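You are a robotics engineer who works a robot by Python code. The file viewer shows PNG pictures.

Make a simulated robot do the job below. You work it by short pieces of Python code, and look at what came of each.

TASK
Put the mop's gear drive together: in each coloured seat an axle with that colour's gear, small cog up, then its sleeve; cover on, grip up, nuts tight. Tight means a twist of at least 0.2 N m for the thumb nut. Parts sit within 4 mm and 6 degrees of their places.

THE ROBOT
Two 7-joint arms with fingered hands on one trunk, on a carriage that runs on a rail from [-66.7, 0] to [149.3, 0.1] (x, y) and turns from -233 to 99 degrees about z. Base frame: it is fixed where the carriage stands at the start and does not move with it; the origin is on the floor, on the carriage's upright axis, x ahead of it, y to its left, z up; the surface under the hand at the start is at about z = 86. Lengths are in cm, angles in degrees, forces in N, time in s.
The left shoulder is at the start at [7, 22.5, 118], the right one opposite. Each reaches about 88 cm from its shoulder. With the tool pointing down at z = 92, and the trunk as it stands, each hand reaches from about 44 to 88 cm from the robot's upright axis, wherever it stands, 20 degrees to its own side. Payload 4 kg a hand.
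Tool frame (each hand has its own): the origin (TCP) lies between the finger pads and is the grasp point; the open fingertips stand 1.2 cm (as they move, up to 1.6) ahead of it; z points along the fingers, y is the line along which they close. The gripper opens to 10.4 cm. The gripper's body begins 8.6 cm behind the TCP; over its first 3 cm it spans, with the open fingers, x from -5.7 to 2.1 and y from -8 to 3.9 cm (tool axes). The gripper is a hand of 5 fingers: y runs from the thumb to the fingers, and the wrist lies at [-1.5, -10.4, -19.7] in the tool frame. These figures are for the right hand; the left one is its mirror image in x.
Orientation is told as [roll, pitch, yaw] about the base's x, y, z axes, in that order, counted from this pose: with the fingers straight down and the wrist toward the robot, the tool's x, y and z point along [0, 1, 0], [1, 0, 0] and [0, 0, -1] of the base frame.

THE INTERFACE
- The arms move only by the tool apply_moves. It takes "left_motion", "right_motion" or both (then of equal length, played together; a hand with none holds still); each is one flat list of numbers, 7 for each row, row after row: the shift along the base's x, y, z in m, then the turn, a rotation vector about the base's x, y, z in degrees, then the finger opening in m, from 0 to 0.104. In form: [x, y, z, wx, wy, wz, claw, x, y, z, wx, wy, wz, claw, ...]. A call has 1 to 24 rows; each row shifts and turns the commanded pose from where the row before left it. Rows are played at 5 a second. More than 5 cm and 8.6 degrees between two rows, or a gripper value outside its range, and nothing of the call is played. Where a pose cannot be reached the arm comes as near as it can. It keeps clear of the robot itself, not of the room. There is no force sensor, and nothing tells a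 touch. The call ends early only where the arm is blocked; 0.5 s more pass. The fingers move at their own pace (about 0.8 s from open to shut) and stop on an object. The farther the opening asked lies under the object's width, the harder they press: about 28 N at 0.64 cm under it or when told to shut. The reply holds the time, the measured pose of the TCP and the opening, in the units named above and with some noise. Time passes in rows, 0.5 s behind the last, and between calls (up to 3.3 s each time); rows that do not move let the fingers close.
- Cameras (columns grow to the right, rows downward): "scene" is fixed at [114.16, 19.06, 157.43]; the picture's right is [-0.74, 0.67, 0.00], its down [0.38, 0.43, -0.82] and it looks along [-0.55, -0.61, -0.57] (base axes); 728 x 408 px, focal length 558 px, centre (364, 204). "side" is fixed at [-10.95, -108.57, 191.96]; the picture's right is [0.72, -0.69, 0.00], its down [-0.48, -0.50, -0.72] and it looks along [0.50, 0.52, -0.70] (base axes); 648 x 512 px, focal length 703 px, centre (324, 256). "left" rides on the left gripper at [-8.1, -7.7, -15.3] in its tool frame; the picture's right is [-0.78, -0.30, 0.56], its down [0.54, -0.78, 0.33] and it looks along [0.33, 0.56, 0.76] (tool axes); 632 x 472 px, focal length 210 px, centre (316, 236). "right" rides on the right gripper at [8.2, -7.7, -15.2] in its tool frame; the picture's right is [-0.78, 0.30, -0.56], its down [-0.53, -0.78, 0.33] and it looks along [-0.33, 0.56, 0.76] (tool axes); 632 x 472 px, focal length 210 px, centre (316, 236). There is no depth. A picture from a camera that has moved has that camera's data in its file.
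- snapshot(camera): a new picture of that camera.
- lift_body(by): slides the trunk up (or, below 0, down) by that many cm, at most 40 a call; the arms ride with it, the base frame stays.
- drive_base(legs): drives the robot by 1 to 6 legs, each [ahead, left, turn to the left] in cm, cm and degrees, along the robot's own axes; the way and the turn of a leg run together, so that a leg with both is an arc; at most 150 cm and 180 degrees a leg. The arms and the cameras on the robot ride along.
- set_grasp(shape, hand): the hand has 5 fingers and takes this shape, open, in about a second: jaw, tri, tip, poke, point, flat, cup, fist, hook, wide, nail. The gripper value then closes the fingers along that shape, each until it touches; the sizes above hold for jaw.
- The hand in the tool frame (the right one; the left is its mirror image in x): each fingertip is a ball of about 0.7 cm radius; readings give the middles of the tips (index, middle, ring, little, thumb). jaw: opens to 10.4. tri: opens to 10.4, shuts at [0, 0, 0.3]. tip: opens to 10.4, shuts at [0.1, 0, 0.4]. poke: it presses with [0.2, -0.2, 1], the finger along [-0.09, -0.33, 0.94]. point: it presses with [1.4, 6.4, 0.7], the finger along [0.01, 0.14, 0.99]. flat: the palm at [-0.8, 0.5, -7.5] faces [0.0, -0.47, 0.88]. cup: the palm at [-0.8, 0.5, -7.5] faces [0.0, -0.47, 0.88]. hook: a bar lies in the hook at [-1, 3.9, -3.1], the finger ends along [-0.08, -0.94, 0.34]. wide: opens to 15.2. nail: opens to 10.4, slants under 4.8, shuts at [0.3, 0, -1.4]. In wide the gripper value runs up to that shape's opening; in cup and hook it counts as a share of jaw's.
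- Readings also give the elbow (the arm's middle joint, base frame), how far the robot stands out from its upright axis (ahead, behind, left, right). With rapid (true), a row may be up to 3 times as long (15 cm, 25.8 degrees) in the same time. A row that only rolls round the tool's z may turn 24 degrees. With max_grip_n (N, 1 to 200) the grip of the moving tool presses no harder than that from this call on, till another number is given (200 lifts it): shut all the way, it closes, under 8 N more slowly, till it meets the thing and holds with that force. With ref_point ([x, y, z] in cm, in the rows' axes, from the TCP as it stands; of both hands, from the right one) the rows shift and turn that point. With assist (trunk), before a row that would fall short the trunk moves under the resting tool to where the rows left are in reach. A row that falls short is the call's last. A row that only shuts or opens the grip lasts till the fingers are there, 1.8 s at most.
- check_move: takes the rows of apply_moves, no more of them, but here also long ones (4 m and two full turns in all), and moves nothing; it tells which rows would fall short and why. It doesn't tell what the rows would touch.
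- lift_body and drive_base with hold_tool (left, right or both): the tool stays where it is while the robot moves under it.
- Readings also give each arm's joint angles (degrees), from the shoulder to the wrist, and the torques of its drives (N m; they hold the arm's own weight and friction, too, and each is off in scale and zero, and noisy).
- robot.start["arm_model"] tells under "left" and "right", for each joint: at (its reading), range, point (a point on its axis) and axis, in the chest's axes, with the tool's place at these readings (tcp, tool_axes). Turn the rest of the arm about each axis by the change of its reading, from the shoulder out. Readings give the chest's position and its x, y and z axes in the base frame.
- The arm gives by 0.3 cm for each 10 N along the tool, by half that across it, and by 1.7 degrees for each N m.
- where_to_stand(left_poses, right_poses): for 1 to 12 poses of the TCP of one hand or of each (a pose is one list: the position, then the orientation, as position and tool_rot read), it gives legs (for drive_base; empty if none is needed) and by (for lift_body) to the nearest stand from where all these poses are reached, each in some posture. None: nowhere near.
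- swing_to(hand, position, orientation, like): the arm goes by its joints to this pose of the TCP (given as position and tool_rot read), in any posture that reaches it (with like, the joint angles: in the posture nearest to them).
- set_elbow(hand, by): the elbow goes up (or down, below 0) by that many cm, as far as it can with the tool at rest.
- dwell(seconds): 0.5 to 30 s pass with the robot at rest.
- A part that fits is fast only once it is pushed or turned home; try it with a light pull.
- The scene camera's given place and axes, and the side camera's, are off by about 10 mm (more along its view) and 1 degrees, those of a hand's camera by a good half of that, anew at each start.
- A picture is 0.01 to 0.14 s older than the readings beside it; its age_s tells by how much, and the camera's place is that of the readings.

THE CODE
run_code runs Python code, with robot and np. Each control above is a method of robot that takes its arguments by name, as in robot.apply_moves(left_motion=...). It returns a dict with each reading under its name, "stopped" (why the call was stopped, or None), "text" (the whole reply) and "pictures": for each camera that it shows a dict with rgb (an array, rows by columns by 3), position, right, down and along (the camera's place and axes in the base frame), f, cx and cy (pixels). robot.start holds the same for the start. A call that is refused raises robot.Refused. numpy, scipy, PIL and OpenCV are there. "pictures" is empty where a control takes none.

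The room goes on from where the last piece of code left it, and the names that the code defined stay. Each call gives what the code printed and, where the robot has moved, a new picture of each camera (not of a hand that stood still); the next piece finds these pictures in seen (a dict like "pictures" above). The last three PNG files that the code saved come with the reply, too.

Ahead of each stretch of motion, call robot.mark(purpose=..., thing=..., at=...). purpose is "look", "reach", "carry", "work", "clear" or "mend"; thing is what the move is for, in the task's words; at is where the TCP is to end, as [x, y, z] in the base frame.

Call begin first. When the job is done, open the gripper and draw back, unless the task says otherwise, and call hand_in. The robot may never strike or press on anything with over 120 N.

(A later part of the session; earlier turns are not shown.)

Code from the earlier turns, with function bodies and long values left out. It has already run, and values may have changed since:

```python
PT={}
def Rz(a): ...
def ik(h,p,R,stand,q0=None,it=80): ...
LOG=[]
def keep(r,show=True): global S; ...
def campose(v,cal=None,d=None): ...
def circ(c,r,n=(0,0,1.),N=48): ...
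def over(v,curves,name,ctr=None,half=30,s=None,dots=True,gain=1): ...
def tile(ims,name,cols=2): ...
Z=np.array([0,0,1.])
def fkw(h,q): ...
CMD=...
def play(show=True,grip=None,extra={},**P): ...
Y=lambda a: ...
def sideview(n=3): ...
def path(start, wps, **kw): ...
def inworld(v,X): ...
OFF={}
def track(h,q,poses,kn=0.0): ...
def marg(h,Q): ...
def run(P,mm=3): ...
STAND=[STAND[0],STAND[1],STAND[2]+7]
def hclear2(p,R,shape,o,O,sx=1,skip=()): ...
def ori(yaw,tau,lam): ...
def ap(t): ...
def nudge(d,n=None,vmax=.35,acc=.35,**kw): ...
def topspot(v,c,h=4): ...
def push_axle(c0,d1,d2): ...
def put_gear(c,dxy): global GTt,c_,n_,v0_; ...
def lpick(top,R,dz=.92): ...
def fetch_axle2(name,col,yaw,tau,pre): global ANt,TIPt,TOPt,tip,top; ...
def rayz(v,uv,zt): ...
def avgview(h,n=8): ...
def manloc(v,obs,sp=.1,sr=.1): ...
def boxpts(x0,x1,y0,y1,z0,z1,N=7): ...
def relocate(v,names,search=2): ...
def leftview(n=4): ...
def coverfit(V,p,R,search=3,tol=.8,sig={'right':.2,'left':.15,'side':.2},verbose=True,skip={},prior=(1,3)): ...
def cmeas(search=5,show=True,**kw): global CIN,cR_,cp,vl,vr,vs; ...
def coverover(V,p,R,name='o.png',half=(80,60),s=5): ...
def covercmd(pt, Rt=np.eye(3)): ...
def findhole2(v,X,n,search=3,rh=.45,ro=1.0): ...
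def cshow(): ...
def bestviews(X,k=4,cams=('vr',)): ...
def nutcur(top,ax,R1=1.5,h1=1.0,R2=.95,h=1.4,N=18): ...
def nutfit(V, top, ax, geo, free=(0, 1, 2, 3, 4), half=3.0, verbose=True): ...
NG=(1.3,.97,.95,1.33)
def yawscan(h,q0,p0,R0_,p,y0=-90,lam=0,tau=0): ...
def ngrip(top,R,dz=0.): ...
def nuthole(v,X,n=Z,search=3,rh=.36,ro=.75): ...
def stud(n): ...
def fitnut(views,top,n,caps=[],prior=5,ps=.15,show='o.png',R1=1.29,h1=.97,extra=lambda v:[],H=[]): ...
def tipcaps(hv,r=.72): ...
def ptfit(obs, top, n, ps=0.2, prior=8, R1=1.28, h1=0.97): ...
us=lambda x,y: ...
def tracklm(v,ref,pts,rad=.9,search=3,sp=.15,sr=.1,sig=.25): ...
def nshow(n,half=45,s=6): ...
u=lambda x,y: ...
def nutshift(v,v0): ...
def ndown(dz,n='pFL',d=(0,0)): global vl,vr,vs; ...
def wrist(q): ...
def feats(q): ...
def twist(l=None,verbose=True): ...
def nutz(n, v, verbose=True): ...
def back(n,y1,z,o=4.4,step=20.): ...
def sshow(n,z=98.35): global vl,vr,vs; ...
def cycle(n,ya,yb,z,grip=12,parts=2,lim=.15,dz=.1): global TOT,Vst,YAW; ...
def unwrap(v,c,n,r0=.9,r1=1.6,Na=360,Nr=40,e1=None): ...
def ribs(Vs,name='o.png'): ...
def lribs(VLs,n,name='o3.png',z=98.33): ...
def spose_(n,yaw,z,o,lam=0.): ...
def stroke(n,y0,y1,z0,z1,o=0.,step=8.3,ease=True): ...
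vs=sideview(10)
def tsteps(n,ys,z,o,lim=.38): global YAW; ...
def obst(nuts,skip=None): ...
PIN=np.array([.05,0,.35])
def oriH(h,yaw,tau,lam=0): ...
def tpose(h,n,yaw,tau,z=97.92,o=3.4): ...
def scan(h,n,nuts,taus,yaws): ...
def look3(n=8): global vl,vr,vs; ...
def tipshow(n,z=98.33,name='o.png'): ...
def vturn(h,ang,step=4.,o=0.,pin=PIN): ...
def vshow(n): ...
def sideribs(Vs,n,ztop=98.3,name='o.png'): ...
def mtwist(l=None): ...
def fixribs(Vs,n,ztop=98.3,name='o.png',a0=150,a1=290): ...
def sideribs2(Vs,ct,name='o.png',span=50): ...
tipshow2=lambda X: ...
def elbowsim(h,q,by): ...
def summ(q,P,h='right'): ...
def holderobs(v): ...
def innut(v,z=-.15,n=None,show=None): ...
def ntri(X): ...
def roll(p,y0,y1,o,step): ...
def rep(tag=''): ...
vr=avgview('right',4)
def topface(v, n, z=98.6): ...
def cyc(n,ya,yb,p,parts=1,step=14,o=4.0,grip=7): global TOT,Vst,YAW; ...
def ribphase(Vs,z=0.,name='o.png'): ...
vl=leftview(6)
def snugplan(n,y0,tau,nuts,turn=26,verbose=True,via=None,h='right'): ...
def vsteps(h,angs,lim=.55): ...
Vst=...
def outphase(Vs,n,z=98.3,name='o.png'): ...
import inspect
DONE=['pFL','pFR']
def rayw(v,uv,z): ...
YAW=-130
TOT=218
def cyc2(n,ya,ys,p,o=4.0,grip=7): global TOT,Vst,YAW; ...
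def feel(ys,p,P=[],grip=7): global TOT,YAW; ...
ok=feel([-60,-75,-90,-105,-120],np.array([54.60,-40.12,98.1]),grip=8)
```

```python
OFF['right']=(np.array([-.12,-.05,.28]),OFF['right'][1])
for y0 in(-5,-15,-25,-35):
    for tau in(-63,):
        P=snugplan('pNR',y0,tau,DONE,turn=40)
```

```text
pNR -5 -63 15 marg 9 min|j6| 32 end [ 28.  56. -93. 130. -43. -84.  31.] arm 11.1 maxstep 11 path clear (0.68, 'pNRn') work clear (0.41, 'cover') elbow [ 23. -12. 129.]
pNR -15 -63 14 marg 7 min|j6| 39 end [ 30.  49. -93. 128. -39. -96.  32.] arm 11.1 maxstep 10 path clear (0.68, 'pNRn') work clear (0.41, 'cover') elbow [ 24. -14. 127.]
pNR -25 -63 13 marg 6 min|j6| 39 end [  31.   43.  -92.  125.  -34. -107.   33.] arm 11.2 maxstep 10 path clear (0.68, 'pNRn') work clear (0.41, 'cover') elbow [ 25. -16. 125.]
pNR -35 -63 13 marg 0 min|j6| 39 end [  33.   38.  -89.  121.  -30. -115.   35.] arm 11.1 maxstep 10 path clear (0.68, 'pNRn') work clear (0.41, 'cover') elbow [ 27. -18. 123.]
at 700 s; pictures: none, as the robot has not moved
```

```python
P=snugplan('pNR',-15,-63,DONE,turn=40)
pc,Rc,_=CMD['right']
robot.mark(purpose="reach",thing="thumb nut",at=P[-1][0].round(1).tolist())
play(right=[(pc,Rc,3.7)],show=False)
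run(P)
look3();print(inworld(vr,PIN));tipshow('pNR')
```

```text
pNR -15 -63 14 marg 7 min|j6| 39 end [ 30.  49. -93. 128. -39. -96.  32.] arm 11.1 maxstep 10 path clear (0.68, 'pNRn') work clear (0.41, 'cover') elbow [ 24. -14. 127.]
14 [  37.   75. -101.  130.  -60.  -46.   42.] marg 7.2 j2 77 clear 11.1 every row is in reach
t 704.6 right pos [ 54.35 -39.94  99.41] err [-0.17 -0.06  0.29] rot [-62.8, -0.6, -15.0] rerr [ 0.04 -0.63  0.  ] open 3.94 
  tips [[-0.02, 2.59, 0.37], [-0.83, -0.42, -4.82], [-2.45, -0.68, -5.47], [-3.57, -0.84, -6.24], [0.04, -2.51, 0.28]] 
  q [35.1, 75.7, -98.6, 130.8, -59.4, -44.7, 42.1] tau [5.88, 9.82, 2.83, 4.35, -0.27, -0.4, 0.13]
tool [ 54.32 -40.    99.46] [-62.94  -0.54 -15.11]
[ 54.25 -40.28  99.26]
at 705 s; pictures: scene, right, side, o.png
```

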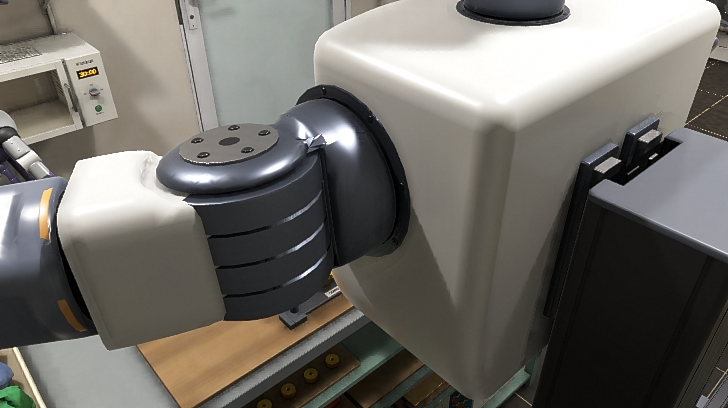

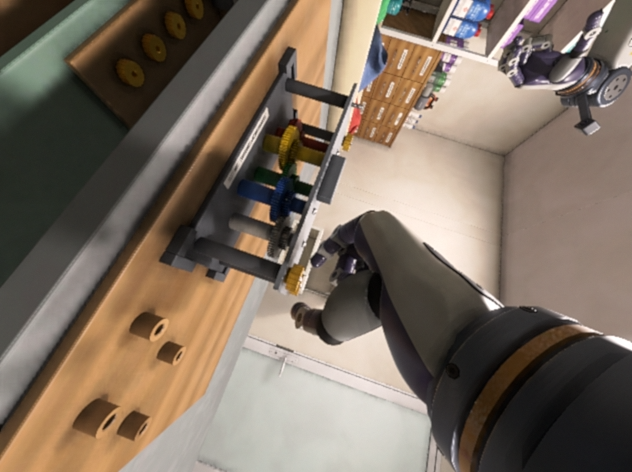

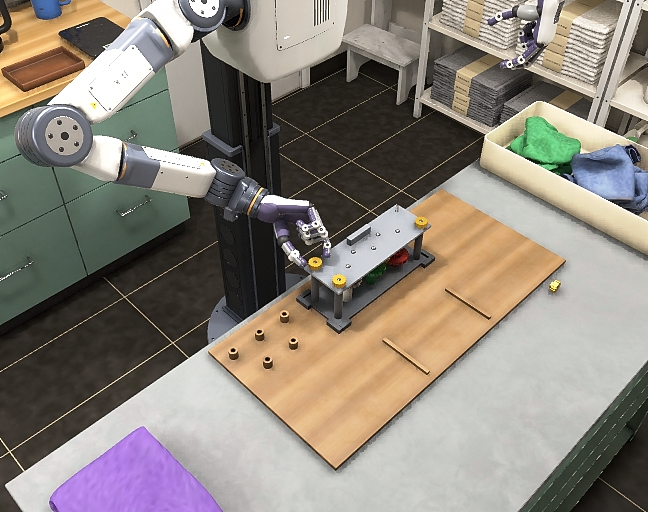

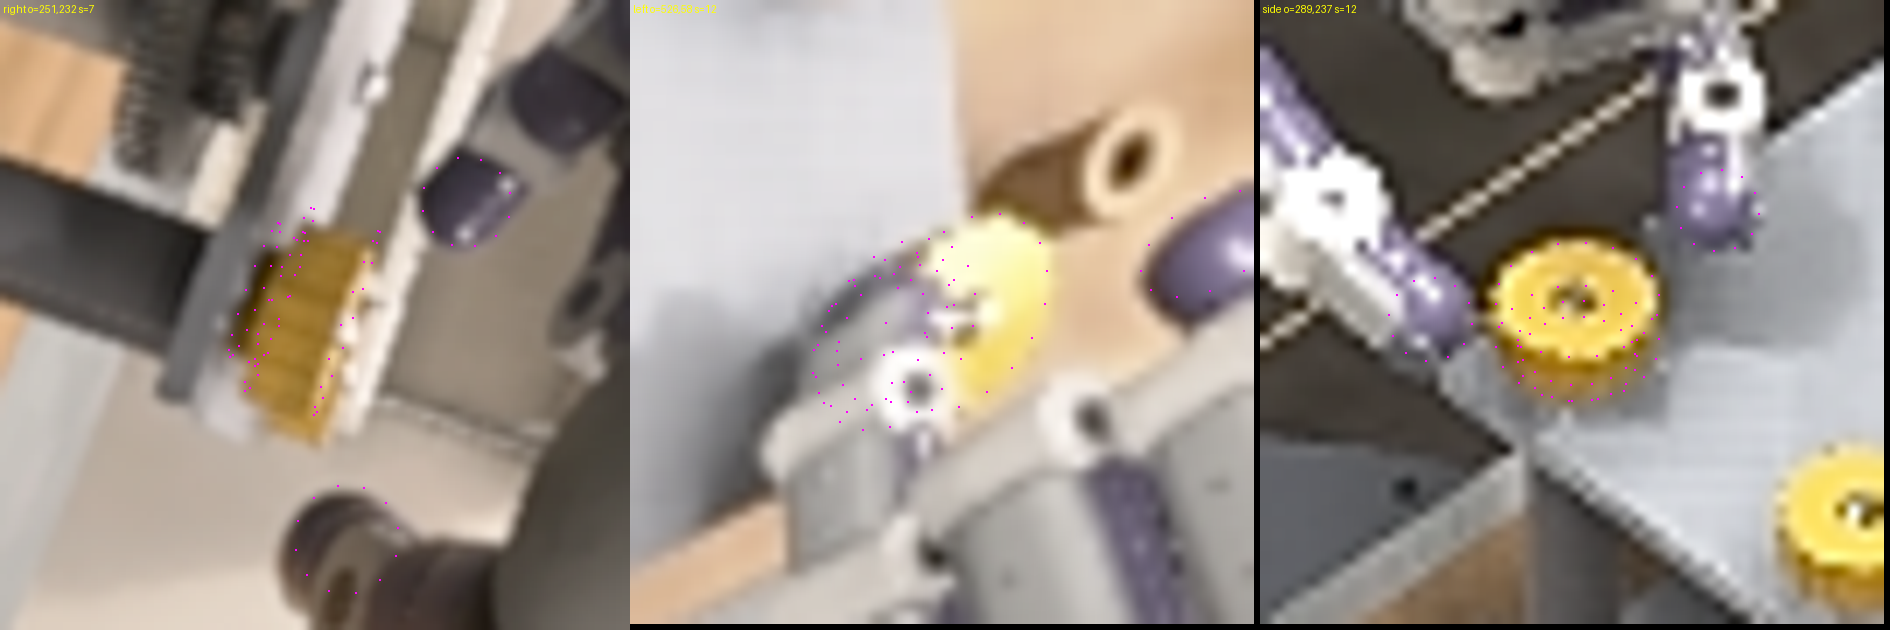

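```python
ob=holderobs(vr);print([(o[0].tolist(),o[1].round(1).tolist()) for o in ob])
c=np.array([*PT['pNR'][:2],98.33])
t,a=fitnut([vr],c,Z,tipcaps(vr),prior=.3,ps=.4,show=None);print('nut as the hand sees it',t,'shift',t-c)
T=inworld(vr,np.array(S['right_fingertips'])[[0,4]])
tile([over(v,[circ(c_,.68,c_-campose(v)[1],20)],None,half=12,s=16,gain=1.2) for v in (vl,vs) for c_ in T]+[over(vr,nutcur(t,Z,*NG),None,half=24,s=8,gain=1.3)],'o.png',cols=5)
```

```text
[([46.77254910159981, -39.42713109113924, 88.93], [159.1, 329.7]), ([40.403940367949346, -39.41673131907231, 88.93], [109.3, 422.0]), ([43.58831292063618, -45.421617289657874, 88.93], [178.6, 355.7]), ([37.15057183250399, -45.384280867775985, 88.93], [141.8, 428.9])]
nut top [ 54.14 -39.72  98.33] bottom [ 54.14 -39.72  97.  ] lean [-0.06  0.23] [(48, 23)] score -51.9
nut as the hand sees it [ 54.14 -39.72  98.33] shift [-0.31  0.44  0.  ]
at 705 s; pictures: o.png
```

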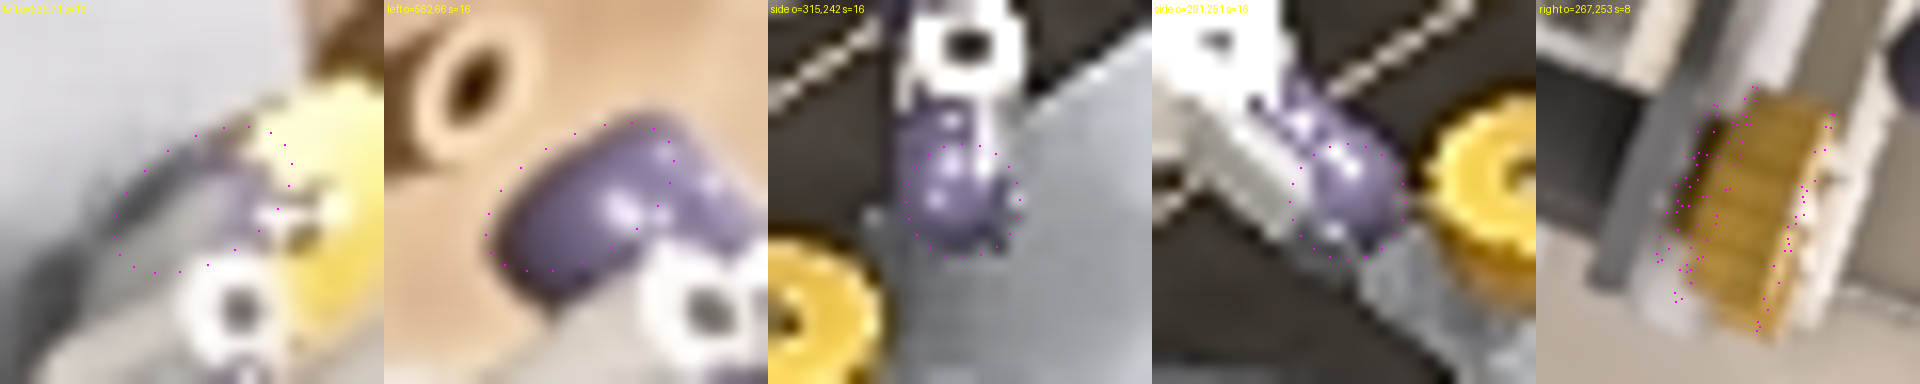

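```python
nudge([.03,-.02,-1.36],vmax=.6,acc=.4,show=False)
look3();print(inworld(vr,PIN));tipshow('pNR')
t,a=fitnut([vr],c,Z,tipcaps(vr),prior=.3,ps=.4,show=None);print('shift',t-c,'tips',inworld(vr,np.array(S['right_fingertips'])[[0,4]]));twist()
```

```text
tool [ 54.33 -39.93  98.02] [-62.92  -0.6  -15.22]
[ 54.25 -40.21  97.82]
nut top [ 54.43 -40.08  98.23] bottom [ 54.43 -40.08  96.9 ] lean [0.03 0.  ] [(48, 23)] score -44.8
shift [-0.02  0.08 -0.1 ] tips [[ 56.74 -40.93  97.9 ]
 [ 51.84 -39.49  97.83]]
twist 0.07 Nm, side force (tool) [-0.2 -0.1  0. ] d [-0.   -0.07  0.04]
at 706 s; pictures: scene, right, side, o.png
```

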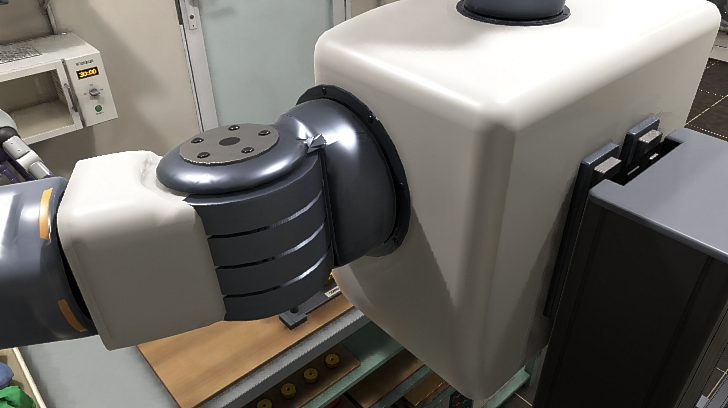

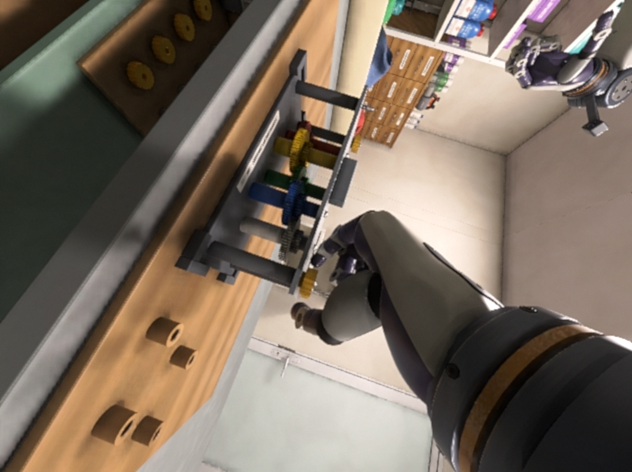

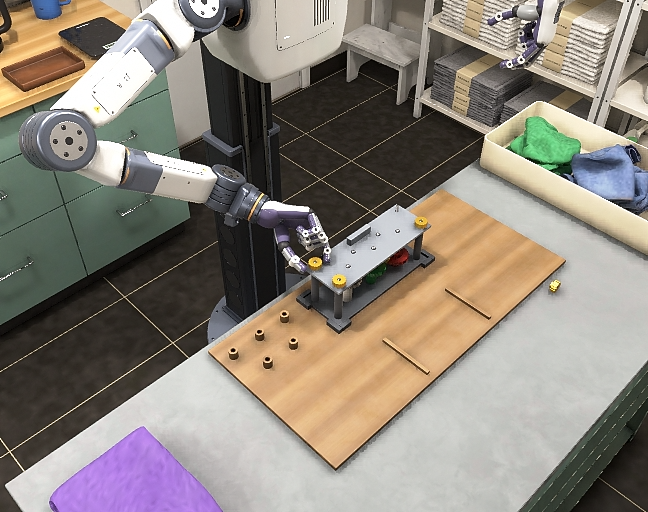

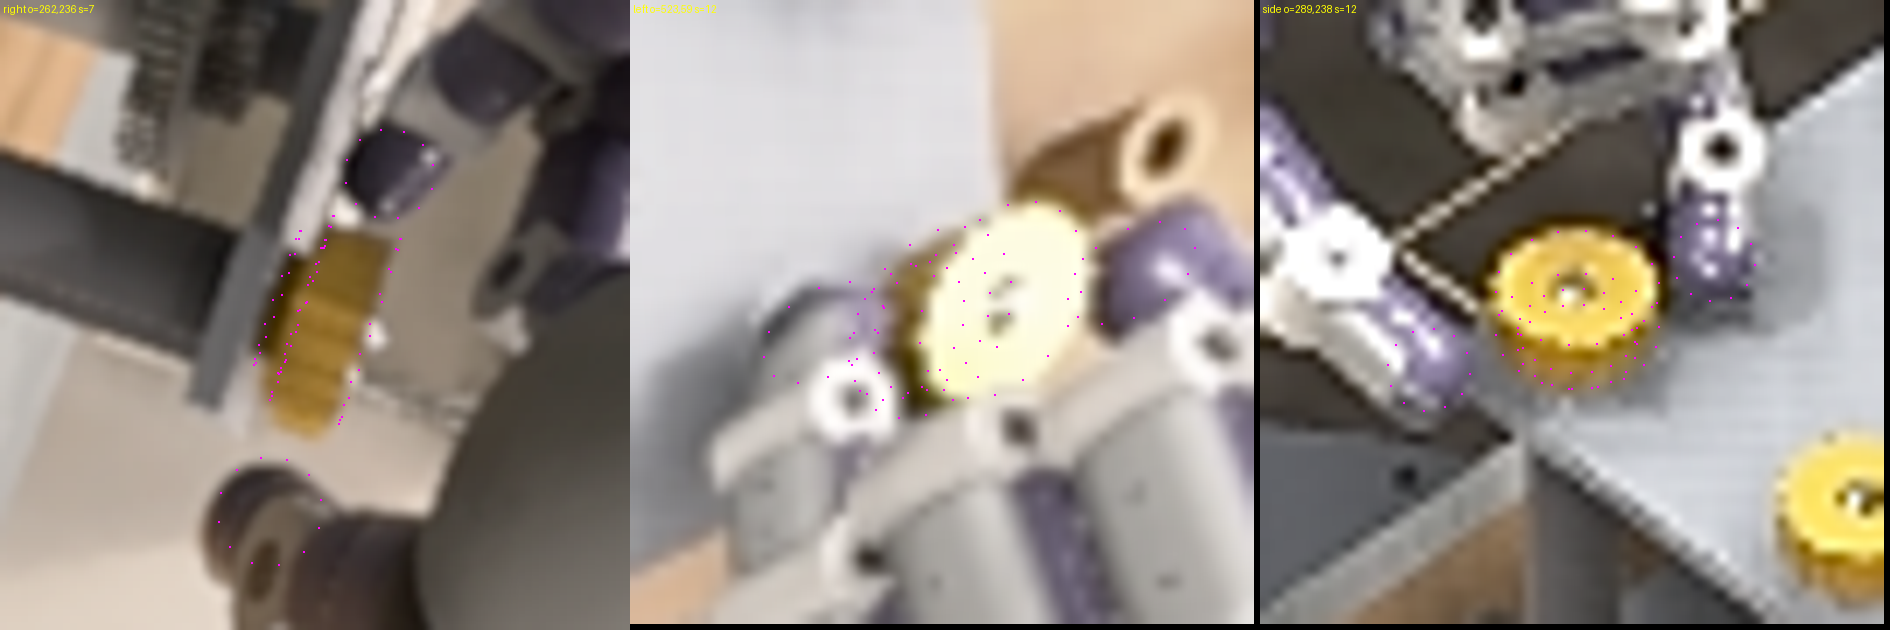

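```python
robot.mark(purpose="work",thing="thumb nut",at=[54.6,-40.0,98.1])
pc,Rc,_=CMD['right'];pn=pc+[.14,.04,0]
play(right=[(pn,Rc,3.7),(pn,Rc,0.)],grip=25)
print('M',mtwist());twist()
VLs=[leftview(6)];Vst=[avgview('right',10)];VSs=[sideview(6)]
vsteps('right',(8,8,8),lim=1.0)
outphase(VSs,'pNR')
```

```text
t 707.4 right pos [ 54.5  -39.96  98.04] err [-0.19 -0.1   0.28] rot [-62.7, -0.6, -15.0] rerr [ 0.13 -0.66  0.  ] open 1.87 
  tips [[0.04, 1.59, 0.27], [-0.81, -0.28, -5.3], [-2.6, -0.76, -6.03], [-3.62, -0.75, -6.67], [-0.07, -1.8, 0.27]] 
  q [33.9, 73.9, -98.6, 128.5, -61.0, -45.2, 43.4] tau [6.92, 9.92, 3.19, 4.36, -0.24, -0.53, 0.1]
M 0.15859372659910298
twist -0.00 Nm, side force (tool) [-0.1 -0.7  0.4] d [ 0.07 -0.14 -0.02]
8 err [-0.15 -0.12  0.25] rerr [ 0.18 -0.62  0.6 ] [[0.01, 1.5, 0.34], [-0.12, -1.77, 0.29]] 1.84 M 0.30 twist 0.09 Nm, side force (tool) [-1.4 -0.8  0.5] d [-0.13 -0.4   0.  ]
8 err [-0.16 -0.13  0.21] rerr [ 0.14 -0.55  0.3 ] [[0.01, 1.5, 0.34], [-0.12, -1.77, 0.29]] 1.83 M 0.20 twist 0.07 Nm, side force (tool) [-1.  -0.5  0.3] d [-0.12 -0.26  0.01]
8 err [-0.15 -0.26  0.23] rerr [-0.05 -0.86  0.4 ] [[0.01, 1.5, 0.34], [-0.1, -1.95, 0.3]] 1.83 M 0.44 twist 0.08 Nm, side force (tool) [-1.1 -1.5  0.9] d [-0.03 -0.49 -0.01]
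[ 54.48 -40.13  98.3 ]
['-4.5(13.4)', '-1.6(2.5)', '-7.7(7.1)', '-7.9(1.3)']
['-4.4(13.8)', '-5.2(7.9)', '-9.8(5.0)', '-7.3(4.9)']
['-10.2(13.6)', '-11.0(4.4)', '6.6(8.1)', '-9.1(5.2)']
['6.2(8.9)', '4.7(5.5)', '4.4(4.2)', '5.6(7.4)']
at 710 s; pictures: scene, right, side, o.png
```

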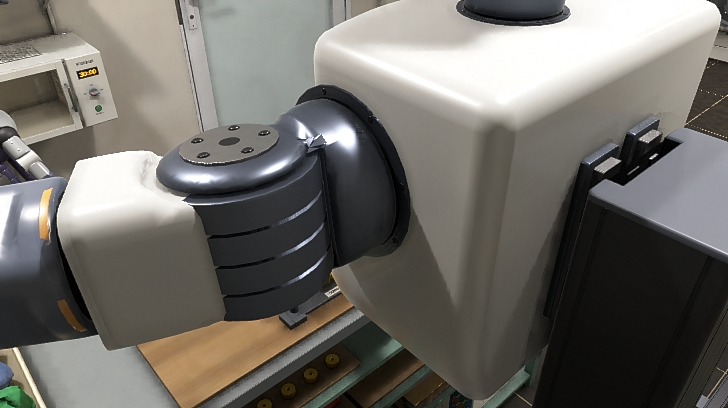

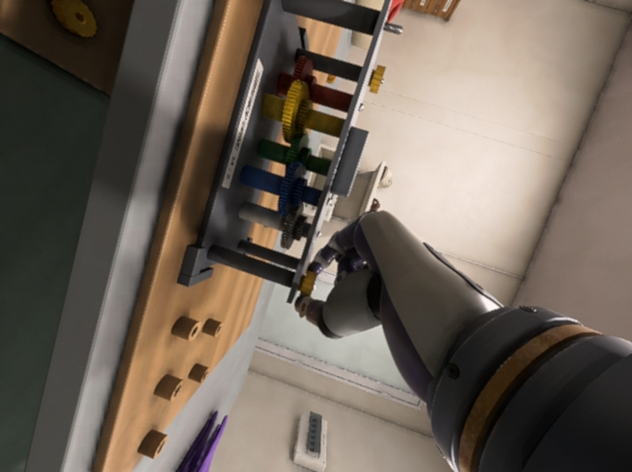

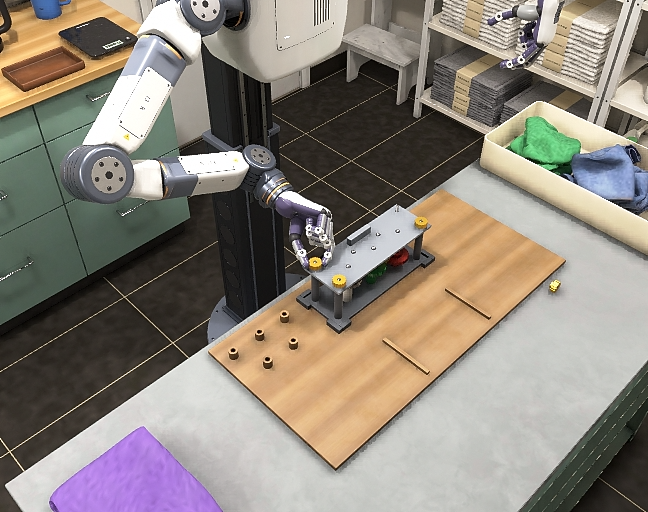

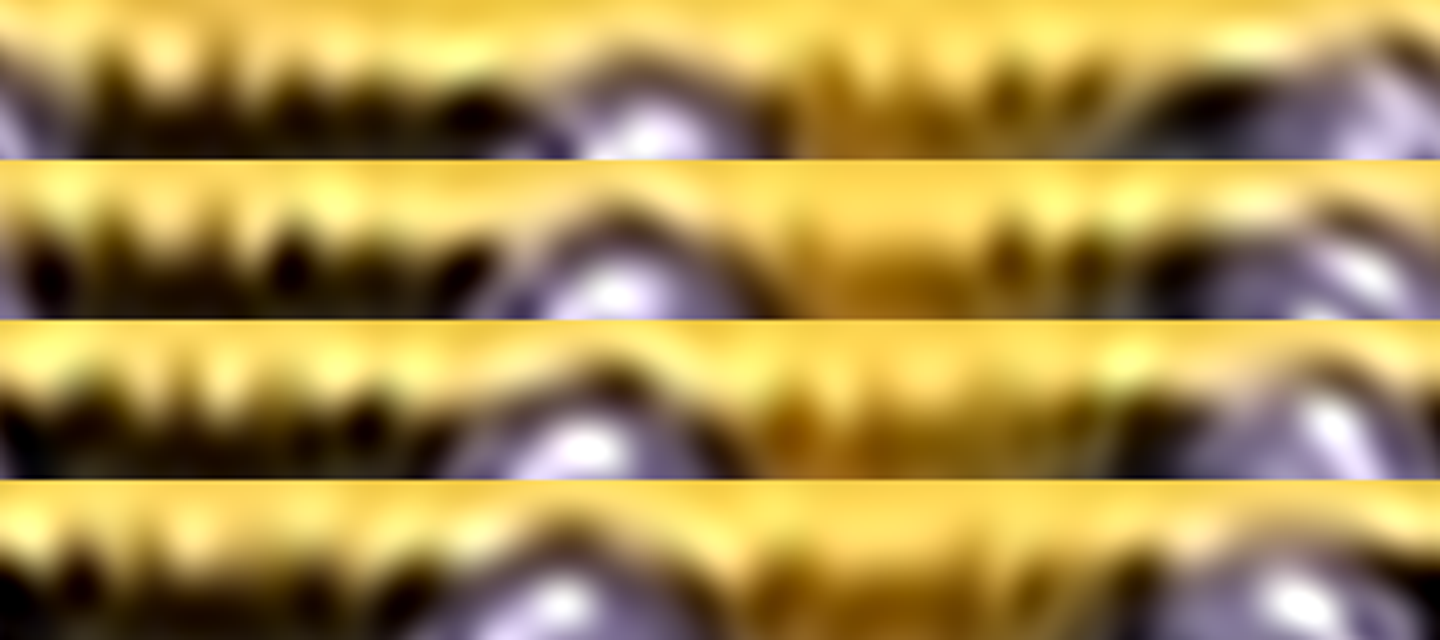

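```python
vsteps('right',(8,8),lim=1.0)
outphase(VSs,'pNR')
```

```text
8 err [0.06 0.16 0.24] rerr [-0.09 -0.63  0.  ] [[0.01, 1.5, 0.34], [0.01, -1.85, 0.31]] 1.67 M 0.79 twist 0.02 Nm, side force (tool) [-2.  -3.   1.7] d [ 0.   -0.91 -0.12]
8 err [0.24 0.11 0.41] rerr [-0.1  -0.56  0.6 ] [[0.03, 1.38, 0.35], [0.01, -1.85, 0.31]] 1.63 M 0.95 twist 0.09 Nm, side force (tool) [-3.9 -3.1  1.9] d [-0.36 -1.18 -0.13]
[ 54.48 -40.13  98.3 ]
['-4.5(13.4)', '-1.6(2.5)', '-7.7(7.1)', '-7.9(1.3)']
['-4.4(13.8)', '-5.2(7.9)', '-9.8(5.0)', '-7.3(4.9)']
['-10.2(13.6)', '-11.0(4.4)', '6.6(8.1)', '-9.1(5.2)']
['6.2(8.9)', '4.7(5.5)', '4.4(4.2)', '5.6(7.4)']
['5.8(7.9)', '8.7(7.4)', '1.9(6.1)', '5.1(7.7)']
['5.8(4.7)', '3.7(1.1)', '3.0(5.4)', '5.2(7.8)']
at 712 s; pictures: scene, right, side, o.png
```

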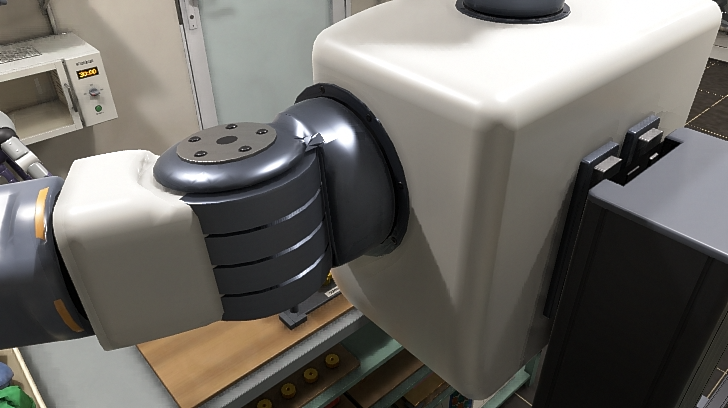

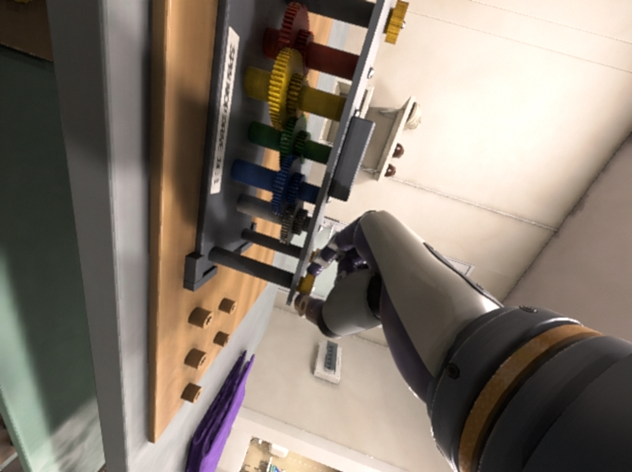

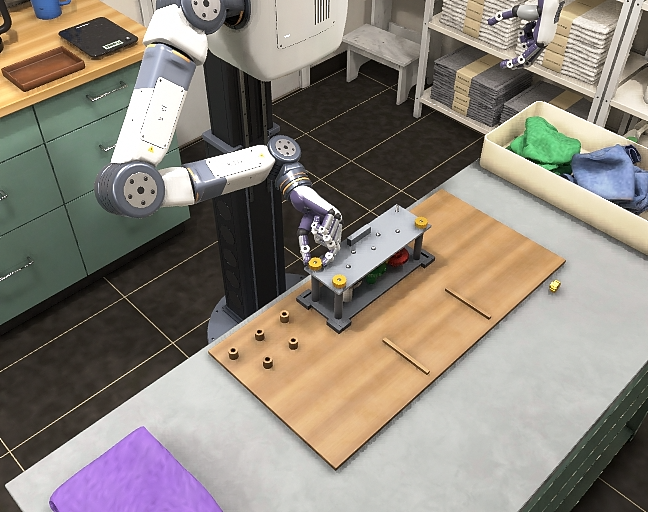

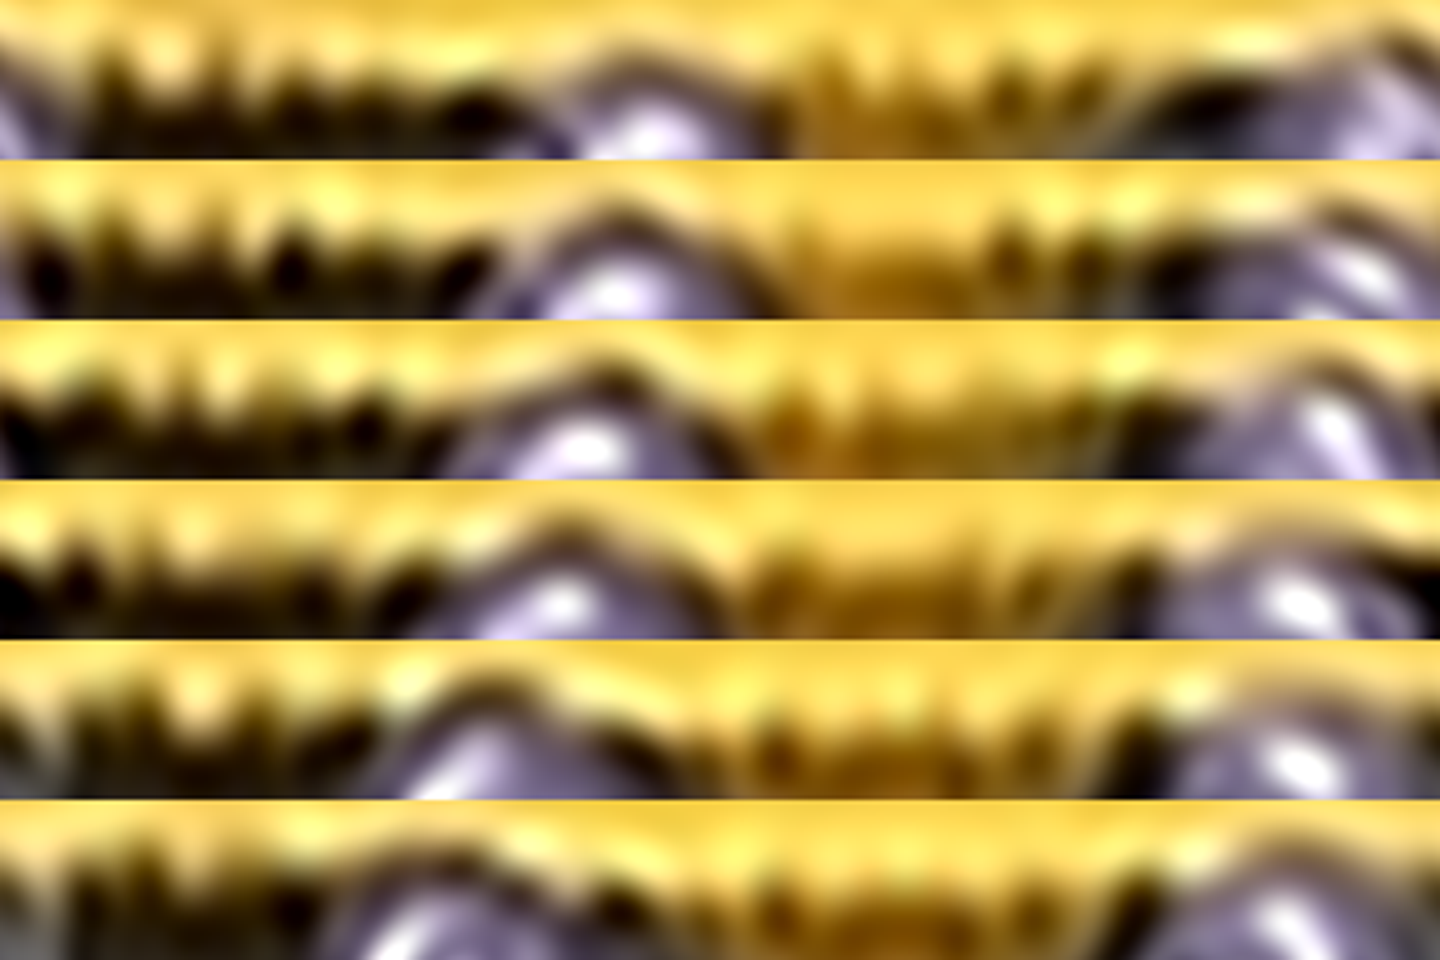

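```python
r=robot.snapshot(camera='side');print([k for k in r.keys()]);print(r['text'][:1500])
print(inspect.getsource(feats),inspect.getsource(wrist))
for l in LOG:
    if 395<l['time_s']<520:
        try:
            q=l['right_joint angles'];m,f=twist(l,False);T=np.array(l['right_fingertips'])[[0,1,4]];print(l['time_s'],np.round(l['right_tool_rot']),l['right_opening'],'%.2f'%m,f.round(1),T[[0,2]].tolist(),T[1,2])
        except Exception as e: print(e)
```

```text
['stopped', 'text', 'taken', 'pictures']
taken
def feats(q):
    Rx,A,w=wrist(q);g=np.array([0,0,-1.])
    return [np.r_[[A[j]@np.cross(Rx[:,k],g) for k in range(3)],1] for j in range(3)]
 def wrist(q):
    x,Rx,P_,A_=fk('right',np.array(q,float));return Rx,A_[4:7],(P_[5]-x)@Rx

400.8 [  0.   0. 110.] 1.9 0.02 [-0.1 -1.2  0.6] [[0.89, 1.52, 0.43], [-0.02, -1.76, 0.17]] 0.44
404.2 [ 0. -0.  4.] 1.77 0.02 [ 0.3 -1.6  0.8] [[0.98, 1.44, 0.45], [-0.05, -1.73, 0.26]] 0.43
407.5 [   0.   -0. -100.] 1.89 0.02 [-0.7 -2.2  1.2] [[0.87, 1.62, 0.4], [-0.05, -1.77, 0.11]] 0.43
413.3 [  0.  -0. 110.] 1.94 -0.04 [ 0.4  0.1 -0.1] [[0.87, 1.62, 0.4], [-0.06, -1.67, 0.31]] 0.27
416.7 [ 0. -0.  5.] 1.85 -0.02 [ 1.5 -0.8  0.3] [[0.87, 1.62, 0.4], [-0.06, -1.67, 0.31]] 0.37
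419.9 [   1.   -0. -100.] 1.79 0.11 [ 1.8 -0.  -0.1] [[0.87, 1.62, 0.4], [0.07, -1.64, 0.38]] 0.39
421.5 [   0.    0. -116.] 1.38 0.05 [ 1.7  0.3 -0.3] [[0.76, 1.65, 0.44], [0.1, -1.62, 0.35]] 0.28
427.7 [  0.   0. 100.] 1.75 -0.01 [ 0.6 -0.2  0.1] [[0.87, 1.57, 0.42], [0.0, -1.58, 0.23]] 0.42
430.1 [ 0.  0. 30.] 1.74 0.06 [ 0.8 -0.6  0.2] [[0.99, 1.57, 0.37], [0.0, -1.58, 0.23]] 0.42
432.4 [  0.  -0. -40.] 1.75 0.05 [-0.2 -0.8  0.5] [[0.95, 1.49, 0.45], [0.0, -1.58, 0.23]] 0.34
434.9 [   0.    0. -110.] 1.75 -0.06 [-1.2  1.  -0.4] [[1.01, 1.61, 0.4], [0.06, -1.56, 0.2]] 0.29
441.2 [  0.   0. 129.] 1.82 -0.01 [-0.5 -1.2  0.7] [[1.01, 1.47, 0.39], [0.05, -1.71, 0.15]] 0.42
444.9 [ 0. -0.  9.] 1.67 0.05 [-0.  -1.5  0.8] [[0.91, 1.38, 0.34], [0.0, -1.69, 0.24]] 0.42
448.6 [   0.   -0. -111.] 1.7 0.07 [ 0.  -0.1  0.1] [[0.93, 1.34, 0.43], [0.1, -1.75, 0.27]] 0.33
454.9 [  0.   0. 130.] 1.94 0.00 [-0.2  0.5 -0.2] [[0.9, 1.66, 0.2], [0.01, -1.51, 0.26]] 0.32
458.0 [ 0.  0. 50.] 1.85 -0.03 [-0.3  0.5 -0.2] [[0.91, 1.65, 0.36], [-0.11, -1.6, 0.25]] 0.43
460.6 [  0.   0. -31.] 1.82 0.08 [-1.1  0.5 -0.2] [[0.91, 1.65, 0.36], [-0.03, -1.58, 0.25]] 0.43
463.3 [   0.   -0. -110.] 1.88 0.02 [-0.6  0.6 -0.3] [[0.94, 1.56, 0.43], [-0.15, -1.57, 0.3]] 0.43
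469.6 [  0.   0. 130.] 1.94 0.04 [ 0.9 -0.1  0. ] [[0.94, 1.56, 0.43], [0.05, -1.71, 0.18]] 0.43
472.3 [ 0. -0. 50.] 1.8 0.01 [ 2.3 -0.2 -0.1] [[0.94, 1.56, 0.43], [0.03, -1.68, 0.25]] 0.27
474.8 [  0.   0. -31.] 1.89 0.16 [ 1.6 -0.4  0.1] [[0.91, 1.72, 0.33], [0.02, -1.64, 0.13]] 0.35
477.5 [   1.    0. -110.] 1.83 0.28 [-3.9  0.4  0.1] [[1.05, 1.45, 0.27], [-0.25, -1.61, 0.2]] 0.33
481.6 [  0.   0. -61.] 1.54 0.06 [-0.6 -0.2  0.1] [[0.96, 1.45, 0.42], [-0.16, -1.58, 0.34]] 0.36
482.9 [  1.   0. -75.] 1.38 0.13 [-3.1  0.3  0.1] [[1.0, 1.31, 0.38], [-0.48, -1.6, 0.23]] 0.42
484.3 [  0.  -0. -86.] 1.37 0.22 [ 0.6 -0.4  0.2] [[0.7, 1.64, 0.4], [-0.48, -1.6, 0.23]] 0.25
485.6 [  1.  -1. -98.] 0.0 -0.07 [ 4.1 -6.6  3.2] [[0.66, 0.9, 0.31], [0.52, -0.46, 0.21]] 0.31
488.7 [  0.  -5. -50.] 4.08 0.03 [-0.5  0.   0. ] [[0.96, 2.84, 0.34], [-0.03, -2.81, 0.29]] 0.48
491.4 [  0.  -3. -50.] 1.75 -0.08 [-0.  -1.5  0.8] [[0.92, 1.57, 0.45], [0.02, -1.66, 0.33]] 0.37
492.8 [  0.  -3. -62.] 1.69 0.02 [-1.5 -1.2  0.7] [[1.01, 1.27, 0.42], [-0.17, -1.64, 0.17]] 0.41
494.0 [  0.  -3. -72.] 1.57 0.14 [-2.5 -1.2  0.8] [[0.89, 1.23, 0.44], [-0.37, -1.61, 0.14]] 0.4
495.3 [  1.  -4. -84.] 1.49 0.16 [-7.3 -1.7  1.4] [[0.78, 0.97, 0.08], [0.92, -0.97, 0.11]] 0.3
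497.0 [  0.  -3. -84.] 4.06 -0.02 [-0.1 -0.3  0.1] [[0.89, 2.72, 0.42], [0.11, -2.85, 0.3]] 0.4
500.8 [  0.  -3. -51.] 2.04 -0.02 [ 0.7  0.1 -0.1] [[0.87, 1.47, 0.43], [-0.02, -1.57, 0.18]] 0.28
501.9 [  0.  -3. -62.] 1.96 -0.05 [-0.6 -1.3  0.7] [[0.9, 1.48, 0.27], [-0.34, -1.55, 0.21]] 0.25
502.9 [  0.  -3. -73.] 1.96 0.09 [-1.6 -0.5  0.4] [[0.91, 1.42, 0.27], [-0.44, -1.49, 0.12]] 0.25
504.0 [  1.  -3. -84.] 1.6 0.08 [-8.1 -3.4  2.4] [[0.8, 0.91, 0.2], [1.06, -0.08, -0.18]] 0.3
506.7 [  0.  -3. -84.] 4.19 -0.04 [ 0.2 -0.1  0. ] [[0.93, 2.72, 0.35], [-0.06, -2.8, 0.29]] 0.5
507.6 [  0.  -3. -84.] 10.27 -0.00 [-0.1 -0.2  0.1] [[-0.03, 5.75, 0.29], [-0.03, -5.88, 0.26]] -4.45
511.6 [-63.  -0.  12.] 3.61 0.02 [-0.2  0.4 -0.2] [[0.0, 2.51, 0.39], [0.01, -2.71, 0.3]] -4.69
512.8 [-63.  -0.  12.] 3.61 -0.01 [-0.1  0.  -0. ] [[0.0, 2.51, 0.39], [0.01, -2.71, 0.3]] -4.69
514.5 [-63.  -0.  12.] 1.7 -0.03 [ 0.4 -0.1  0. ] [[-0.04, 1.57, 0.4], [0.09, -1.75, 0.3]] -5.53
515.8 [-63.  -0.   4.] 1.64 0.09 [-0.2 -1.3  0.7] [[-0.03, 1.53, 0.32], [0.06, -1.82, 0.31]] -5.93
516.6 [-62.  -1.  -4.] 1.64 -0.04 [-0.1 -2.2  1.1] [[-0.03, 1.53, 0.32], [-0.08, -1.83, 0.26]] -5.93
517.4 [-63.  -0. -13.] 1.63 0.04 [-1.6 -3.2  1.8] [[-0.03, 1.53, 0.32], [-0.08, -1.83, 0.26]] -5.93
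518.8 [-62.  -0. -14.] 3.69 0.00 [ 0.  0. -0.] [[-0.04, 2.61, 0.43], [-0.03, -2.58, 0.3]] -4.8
at 712 s; pictures: none, as the robot has not moved
```

```python
ST0=list(STAND);n4=np.array(PT['n4']);ax4=np.array([.04,-1,0]);ax4/=np.linalg.norm(ax4);c4=n4-ax4*.485
def pickpose(tau,c=c4,yaw=2.3):
    R=ori(yaw,tau,0);return c-R@PIN,R,3.9
def rng(q,p,y0):
    out=[]
    for sg in(1,-1):
        qq=q.copy();y=y0
        while abs(y)<170:
            Q=track('right',qq,[(p,Y(y+sg*5),0)]);x=fkw('right',Q[0])[0]
            if marg('right',Q)<4 or abs(Q[0,5])<17 or np.linalg.norm(x-p)>.3: break
            qq=Q[0];y+=sg*5
        out.append(y)
    return out
pN=np.array([78.09,-40.17,98.3])
for st in [(78.5,-89.8,137),(78.5,-55,137),(78.5,-50,137),(78.5,-45,137),(78.5,-60,128),(90,-60,137),(90,-65,130),(90,-70,124),(100,-60,137),(100,-70,128),(100,-75,122),(110,-60,137),(110,-55,137),(120,-55,137),(70,-45,137),(65,-35,137)]:
    STAND[:]=st;o=[]
    for tau in(0,10):
        p,R,_=pickpose(tau);q,e,m,el=ik('right',p,R,st,[55,40,-70,50,100,-60,-90]);o.append('t%d e%.1f j4 %.0f j6 %.0f m%.0f'%(tau,e,q[3],q[5],m))
    q,e,m,el=ik('right',pN,Y(0),st,[60,70,-90,110,100,-45,-60])
    print(st,o,'up e%.1f'%e,q.round(),rng(q,pN,0))
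STAND[:]=ST0
```

```text
(78.5, -89.8, 137) ['t0 e13.7 j4 2 j6 -57 m0', 't10 e16.1 j4 2 j6 -65 m0'] up e0.0 [ 43.  34. -68. 110.  68. -62. -26.] [120, -110]
(78.5, -55, 137) ['t0 e0.0 j4 29 j6 -63 m27', 't10 e2.3 j4 19 j6 -70 m17'] up e0.0 [ 14.  82. -54. 133.  55. -31.   0.] [135, -25]
(78.5, -50, 137) ['t0 e0.0 j4 39 j6 -63 m37', 't10 e0.8 j4 15 j6 -71 m13'] up e0.0 [ 10.  90. -56. 135.  44. -23.  13.] [135, -15]
(78.5, -45, 137) ['t0 e0.0 j4 47 j6 -62 m45', 't10 e0.0 j4 24 j6 -72 m22'] up e0.0 [  8.  97. -62. 137.  22. -16.  37.] [0, -10]
(78.5, -60, 128) ['t0 e0.0 j4 42 j6 -68 m40', 't10 e0.2 j4 7 j6 -75 m5'] up e0.0 [ 30.  80. -50. 139.  72. -47.  -4.] [110, 0]
(90, -60, 137) ['t0 e0.0 j4 36 j6 -68 m34', 't10 e1.4 j4 19 j6 -76 m17'] up e0.0 [ 11.  97. -60. 130.  89. -15. -39.] [130, 0]
(90, -65, 130) ['t0 e0.0 j4 44 j6 -71 m42', 't10 e0.0 j4 11 j6 -80 m9'] up e0.0 [ 24.  98. -55. 135.  96. -30. -38.] [105, -15]
(90, -70, 124) ['t0 e0.0 j4 45 j6 -75 m40', 't10 e0.0 j4 16 j6 -84 m14'] up e0.0 [ 33.  92. -48. 136. 100. -46. -33.] [90, -10]
(100, -60, 137) ['t0 e0.0 j4 39 j6 -73 m37', 't10 e0.9 j4 18 j6 -82 m16'] up e0.0 [  61.  109. -110.  123.  125.  -27.  -87.] [170, -10]
(100, -70, 128) ['t0 e0.0 j4 44 j6 -77 m38', 't10 e0.0 j4 7 j6 -85 m5'] up e0.0 [ 49. 105. -77. 129. 119. -41. -68.] [115, -35]
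(100, -75, 122) ['t0 e0.0 j4 44 j6 -80 m35', 't10 e0.0 j4 7 j6 -89 m5'] up e0.0 [ 50. 101. -63. 129. 119. -53. -58.] [85, -30]
(110, -60, 137) ['t0 e0.0 j4 32 j6 -79 m30', 't10 e1.8 j4 22 j6 -86 m20'] up e0.0 [  87.  123. -125.  111.  123.  -50.  -98.] [140, -40]
(110, -55, 137) ['t0 e0.0 j4 38 j6 -78 m36', 't10 e1.3 j4 2 j6 -85 m0'] up e0.0 [  90.  133. -126.  111.  121.  -54.  -99.] [135, -45]
(120, -55, 137) ['t0 e0.5 j4 11 j6 -85 m9', 't10 e4.1 j4 4 j6 -91 m2'] up e0.0 [ 100.  138. -122.   93.  119.  -73. -110.] [100, -15]
(70, -45, 137) ['t0 e0.0 j4 31 j6 -60 m29', 't10 e2.0 j4 19 j6 -67 m17'] up e0.0 [ 14.  79. -54. 134.  40. -36.  20.] [145, -25]
(65, -35, 137) ['t0 e0.0 j4 37 j6 -58 m35', 't10 e1.1 j4 19 j6 -67 m17'] up e0.0 [ 11.  84. -54. 136.  28. -34.  39.] [155, -20]
at 712 s; pictures: none, as the robot has not moved
```

```python
DONE=['pFL','pFR','pNR'];O=obst(DONE)
def hold(q,pose,h0,h1):
    Q=[]
    for hh in np.linspace(h0,h1,20):
        STAND[1]=hh;q=track('right',q,[pose])[0];Q.append(q)
    return np.array(Q)
def rotp(pose,a):
    c=np.array([ST0[0],0,0]);return (c+Rz(a)@(pose[0]-c),Rz(a)@pose[1],pose[2])
pc,Rc,_=CMD['right'];TURN=38
STAND[:]=ST0
PA=path([pc,Rc,3.9],[(pc+[0,0,2.5],Rc,None),(np.array([50,-52,104.]),ori(-45,-10,0),None)],vmax=3,wmax=8.3,acc=1,rnd=1.5)
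s,Q=summ(S['right_joint angles'],PA);print('A',len(PA),s,min(hclear2(p,R,'tip',o,O,1)[:2] for p,R,o in PA[2:]))
print('sweep',min(hclear2(*rotp(PA[-1],a)[:2],'tip',3.9,O,1)[:2] for a in np.arange(0,TURN+1,2)),rotp(PA[-1],TURN)[0])
STAND[1]=ST0[1]+TURN;g=pickpose(0)
PB=path(rotp(PA[-1],TURN),[(g[0]+[0,1.5,9],g[1],None),(g[0]+[0,0,3],g[1],None)],vmax=3.5,acc=1,rnd=3)
s,Q=summ(Q[-1],PB+[g]);print('B',len(PB),s,min(hclear2(p,R,'tip',o,O,1)[:2] for p,R,o in PB+[g]));qg=Q[-1]
for mid,tm,ym in(((85,-56,104),-40,2),((83,-52,104),-45,2),((82,-50,104),-60,10),((86,-58,102),-20,2)):
  for yf in(0,15,30):
    STAND[1]=ST0[1]+TURN;m=(np.array(mid,float),ori(ym,tm,0),0.)
    PC=path([g[0],g[1],0.],[(g[0]+[0,0,5],g[1],None),m],vmax=3,acc=.8,rnd=2);s,Q=summ(qg,PC)
    Qh=hold(Q[-1],m,ST0[1]+TURN,ST0[1]);STAND[:]=ST0
    Rf=ori(yf,-90,0);pf=np.array([78.09,-40.17,98.25])-Rf@PIN
    PD=path(m,[(pf+[0,0,5],Rf,None),(pf+[0,0,3],Rf,None)],vmax=3,acc=.8,rnd=2);s2,Q2=summ(Qh[-1],PD+[(pf,Rf,0)])
    print(mid,tm,yf,'C',s,'| H marg %.0f j6 %.0f'%(marg('right',Qh),np.abs(Qh[:,5]).min()),'| D',s2,min(hclear2(p,R,'tip',2.6,O,1)[:2] for p,R,o in PC[2:]+PD),hclear2(pf,Rf,'tip',3.6,obst(DONE,'pNL'),1,skip=(0,18))[:2],'cam',(pf+Rf@[8.2,-7.7,-15.2]).round(1))
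STAND[:]=ST0
```

```text
A 11 marg 9 min|j6| 42 end [ 55.  70. -73. 112.  65. -42.  -3.] arm 11.2 maxstep 16 (1.57, 'pNRn')
sweep (6.54, 'pFRn') [ 88.06 -58.52 104.  ]
B 10 marg 34 min|j6| 41 end [ 53.  34. -66.  36. 110. -51. -76.] arm 9.9 maxstep 12 (0.52, 'table')
(85, -56, 104) -40 0 C marg 15 min|j6| 30 end [ 41.  77. -73. 129.  10. -42.  17.] arm 10.4 maxstep 18 | H marg 15 j6 42 | D marg 22 min|j6| 42 end [ 15.  36. -84. 110. -86. -46.  20.] arm 8.8 maxstep 17 (2.53, 'pNLs') (0.39, 'cover') cam [ 70.4 -24.6  90.1]
(85, -56, 104) -40 15 C marg 15 min|j6| 30 end [ 41.  77. -73. 129.  10. -42.  17.] arm 10.4 maxstep 18 | H marg 15 j6 42 | D marg 23 min|j6| 5 end [  -3.   37.  -56.  110. -135.  -14.   64.] arm 8.9 maxstep 67 (2.53, 'pNLs') (0.35, 'cover') cam [ 66.6 -27.1  90.1]
(85, -56, 104) -40 30 C marg 15 min|j6| 30 end [ 41.  77. -73. 129.  10. -42.  17.] arm 10.4 maxstep 18 | H marg 15 j6 42 | D marg 26 min|j6| 2 end [ -4.  36. -45. 106. -36.  24. -34.] arm 6.8 maxstep 11 (2.53, 'pNLs') (0.35, 'cover') cam [ 63.6 -30.6  90.1]
(83, -52, 104) -45 0 C marg 7 min|j6| 30 end [ 32.  79. -73. 137.  -7. -49.  26.] arm 10.4 maxstep 18 | H marg 7 j6 45 | D marg 21 min|j6| 45 end [ 15.  36. -85. 110. -86. -46.  20.] arm 9.6 maxstep 15 (2.53, 'pNLs') (0.39, 'cover') cam [ 70.4 -24.6  90.1]
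(83, -52, 104) -45 15 C marg 7 min|j6| 30 end [ 32.  79. -73. 137.  -7. -49.  26.] arm 10.4 maxstep 18 | H marg 7 j6 45 | D marg 22 min|j6| 12 end [   7.   41.  -69.  110. -114.  -22.   47.] arm 9.7 maxstep 29 (2.53, 'pNLs') (0.35, 'cover') cam [ 66.6 -27.1  90.1]
(83, -52, 104) -45 30 C marg 7 min|j6| 30 end [ 32.  79. -73. 137.  -7. -49.  26.] arm 10.4 maxstep 18 | H marg 7 j6 45 | D marg 24 min|j6| 1 end [ -6.  34. -41. 106. -43.  25. -29.] arm 6.8 maxstep 12 (2.53, 'pNLs') (0.35, 'cover') cam [ 63.6 -30.6  90.1]
(82, -50, 104) -60 0 C marg 6 min|j6| 26 end [ 12.  79. -66. 138. -39. -49.  30.] arm 8.8 maxstep 22 | H marg 6 j6 35 | D marg 22 min|j6| 35 end [  4.  34. -71. 110. -92. -36.  19.] arm 9.1 maxstep 18 (2.53, 'pNLs') (0.39, 'cover') cam [ 70.4 -24.6  90.1]
(82, -50, 104) -60 15 C marg 6 min|j6| 26 end [ 12.  79. -66. 138. -39. -49.  30.] arm 8.8 maxstep 22 | H marg 6 j6 35 | D marg 23 min|j6| 7 end [-23.  16. -25. 110. -70.  24. -19.] arm 9.2 maxstep 21 (2.53, 'pNLs') (0.35, 'cover') cam [ 66.6 -27.1  90.1]
(82, -50, 104) -60 30 C marg 6 min|j6| 26 end [ 12.  79. -66. 138. -39. -49.  30.] arm 8.8 maxstep 22 | H marg 6 j6 35 | D marg 25 min|j6| 4 end [ -6.  35. -42. 106. -42.  25. -29.] arm 6.8 maxstep 13 (2.53, 'pNLs') (0.35, 'cover') cam [ 63.6 -30.6  90.1]
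(86, -58, 102) -20 0 C marg 28 min|j6| 33 end [ 53.  74. -77. 116.  55. -34.  -8.] arm 10.4 maxstep 13 | H marg 28 j6 34 | D marg 22 min|j6| 42 end [ 15.  36. -85. 110. -85. -46.  20.] arm 8.9 maxstep 15 (2.53, 'pNLs') (0.39, 'cover') cam [ 70.4 -24.6  90.1]
(86, -58, 102) -20 15 C marg 28 min|j6| 33 end [ 53.  74. -77. 116.  55. -34.  -8.] arm 10.4 maxstep 13 | H marg 28 j6 34 | D marg 23 min|j6| 7 end [-22.  18. -28. 110. -65.  21. -21.] arm 9.0 maxstep 18 (2.53, 'pNLs') (0.35, 'cover') cam [ 66.6 -27.1  90.1]
(86, -58, 102) -20 30 C marg 28 min|j6| 33 end [ 53.  74. -77. 116.  55. -34.  -8.] arm 10.4 maxstep 13 | H marg 28 j6 34 | D marg 26 min|j6| 1 end [  2.  40. -54. 106. -17.  21. -49.] arm 6.8 maxstep 10 (2.53, 'pNLs') (0.35, 'cover') cam [ 63.6 -30.6  90.1]
at 712 s; pictures: none, as the robot has not moved
```

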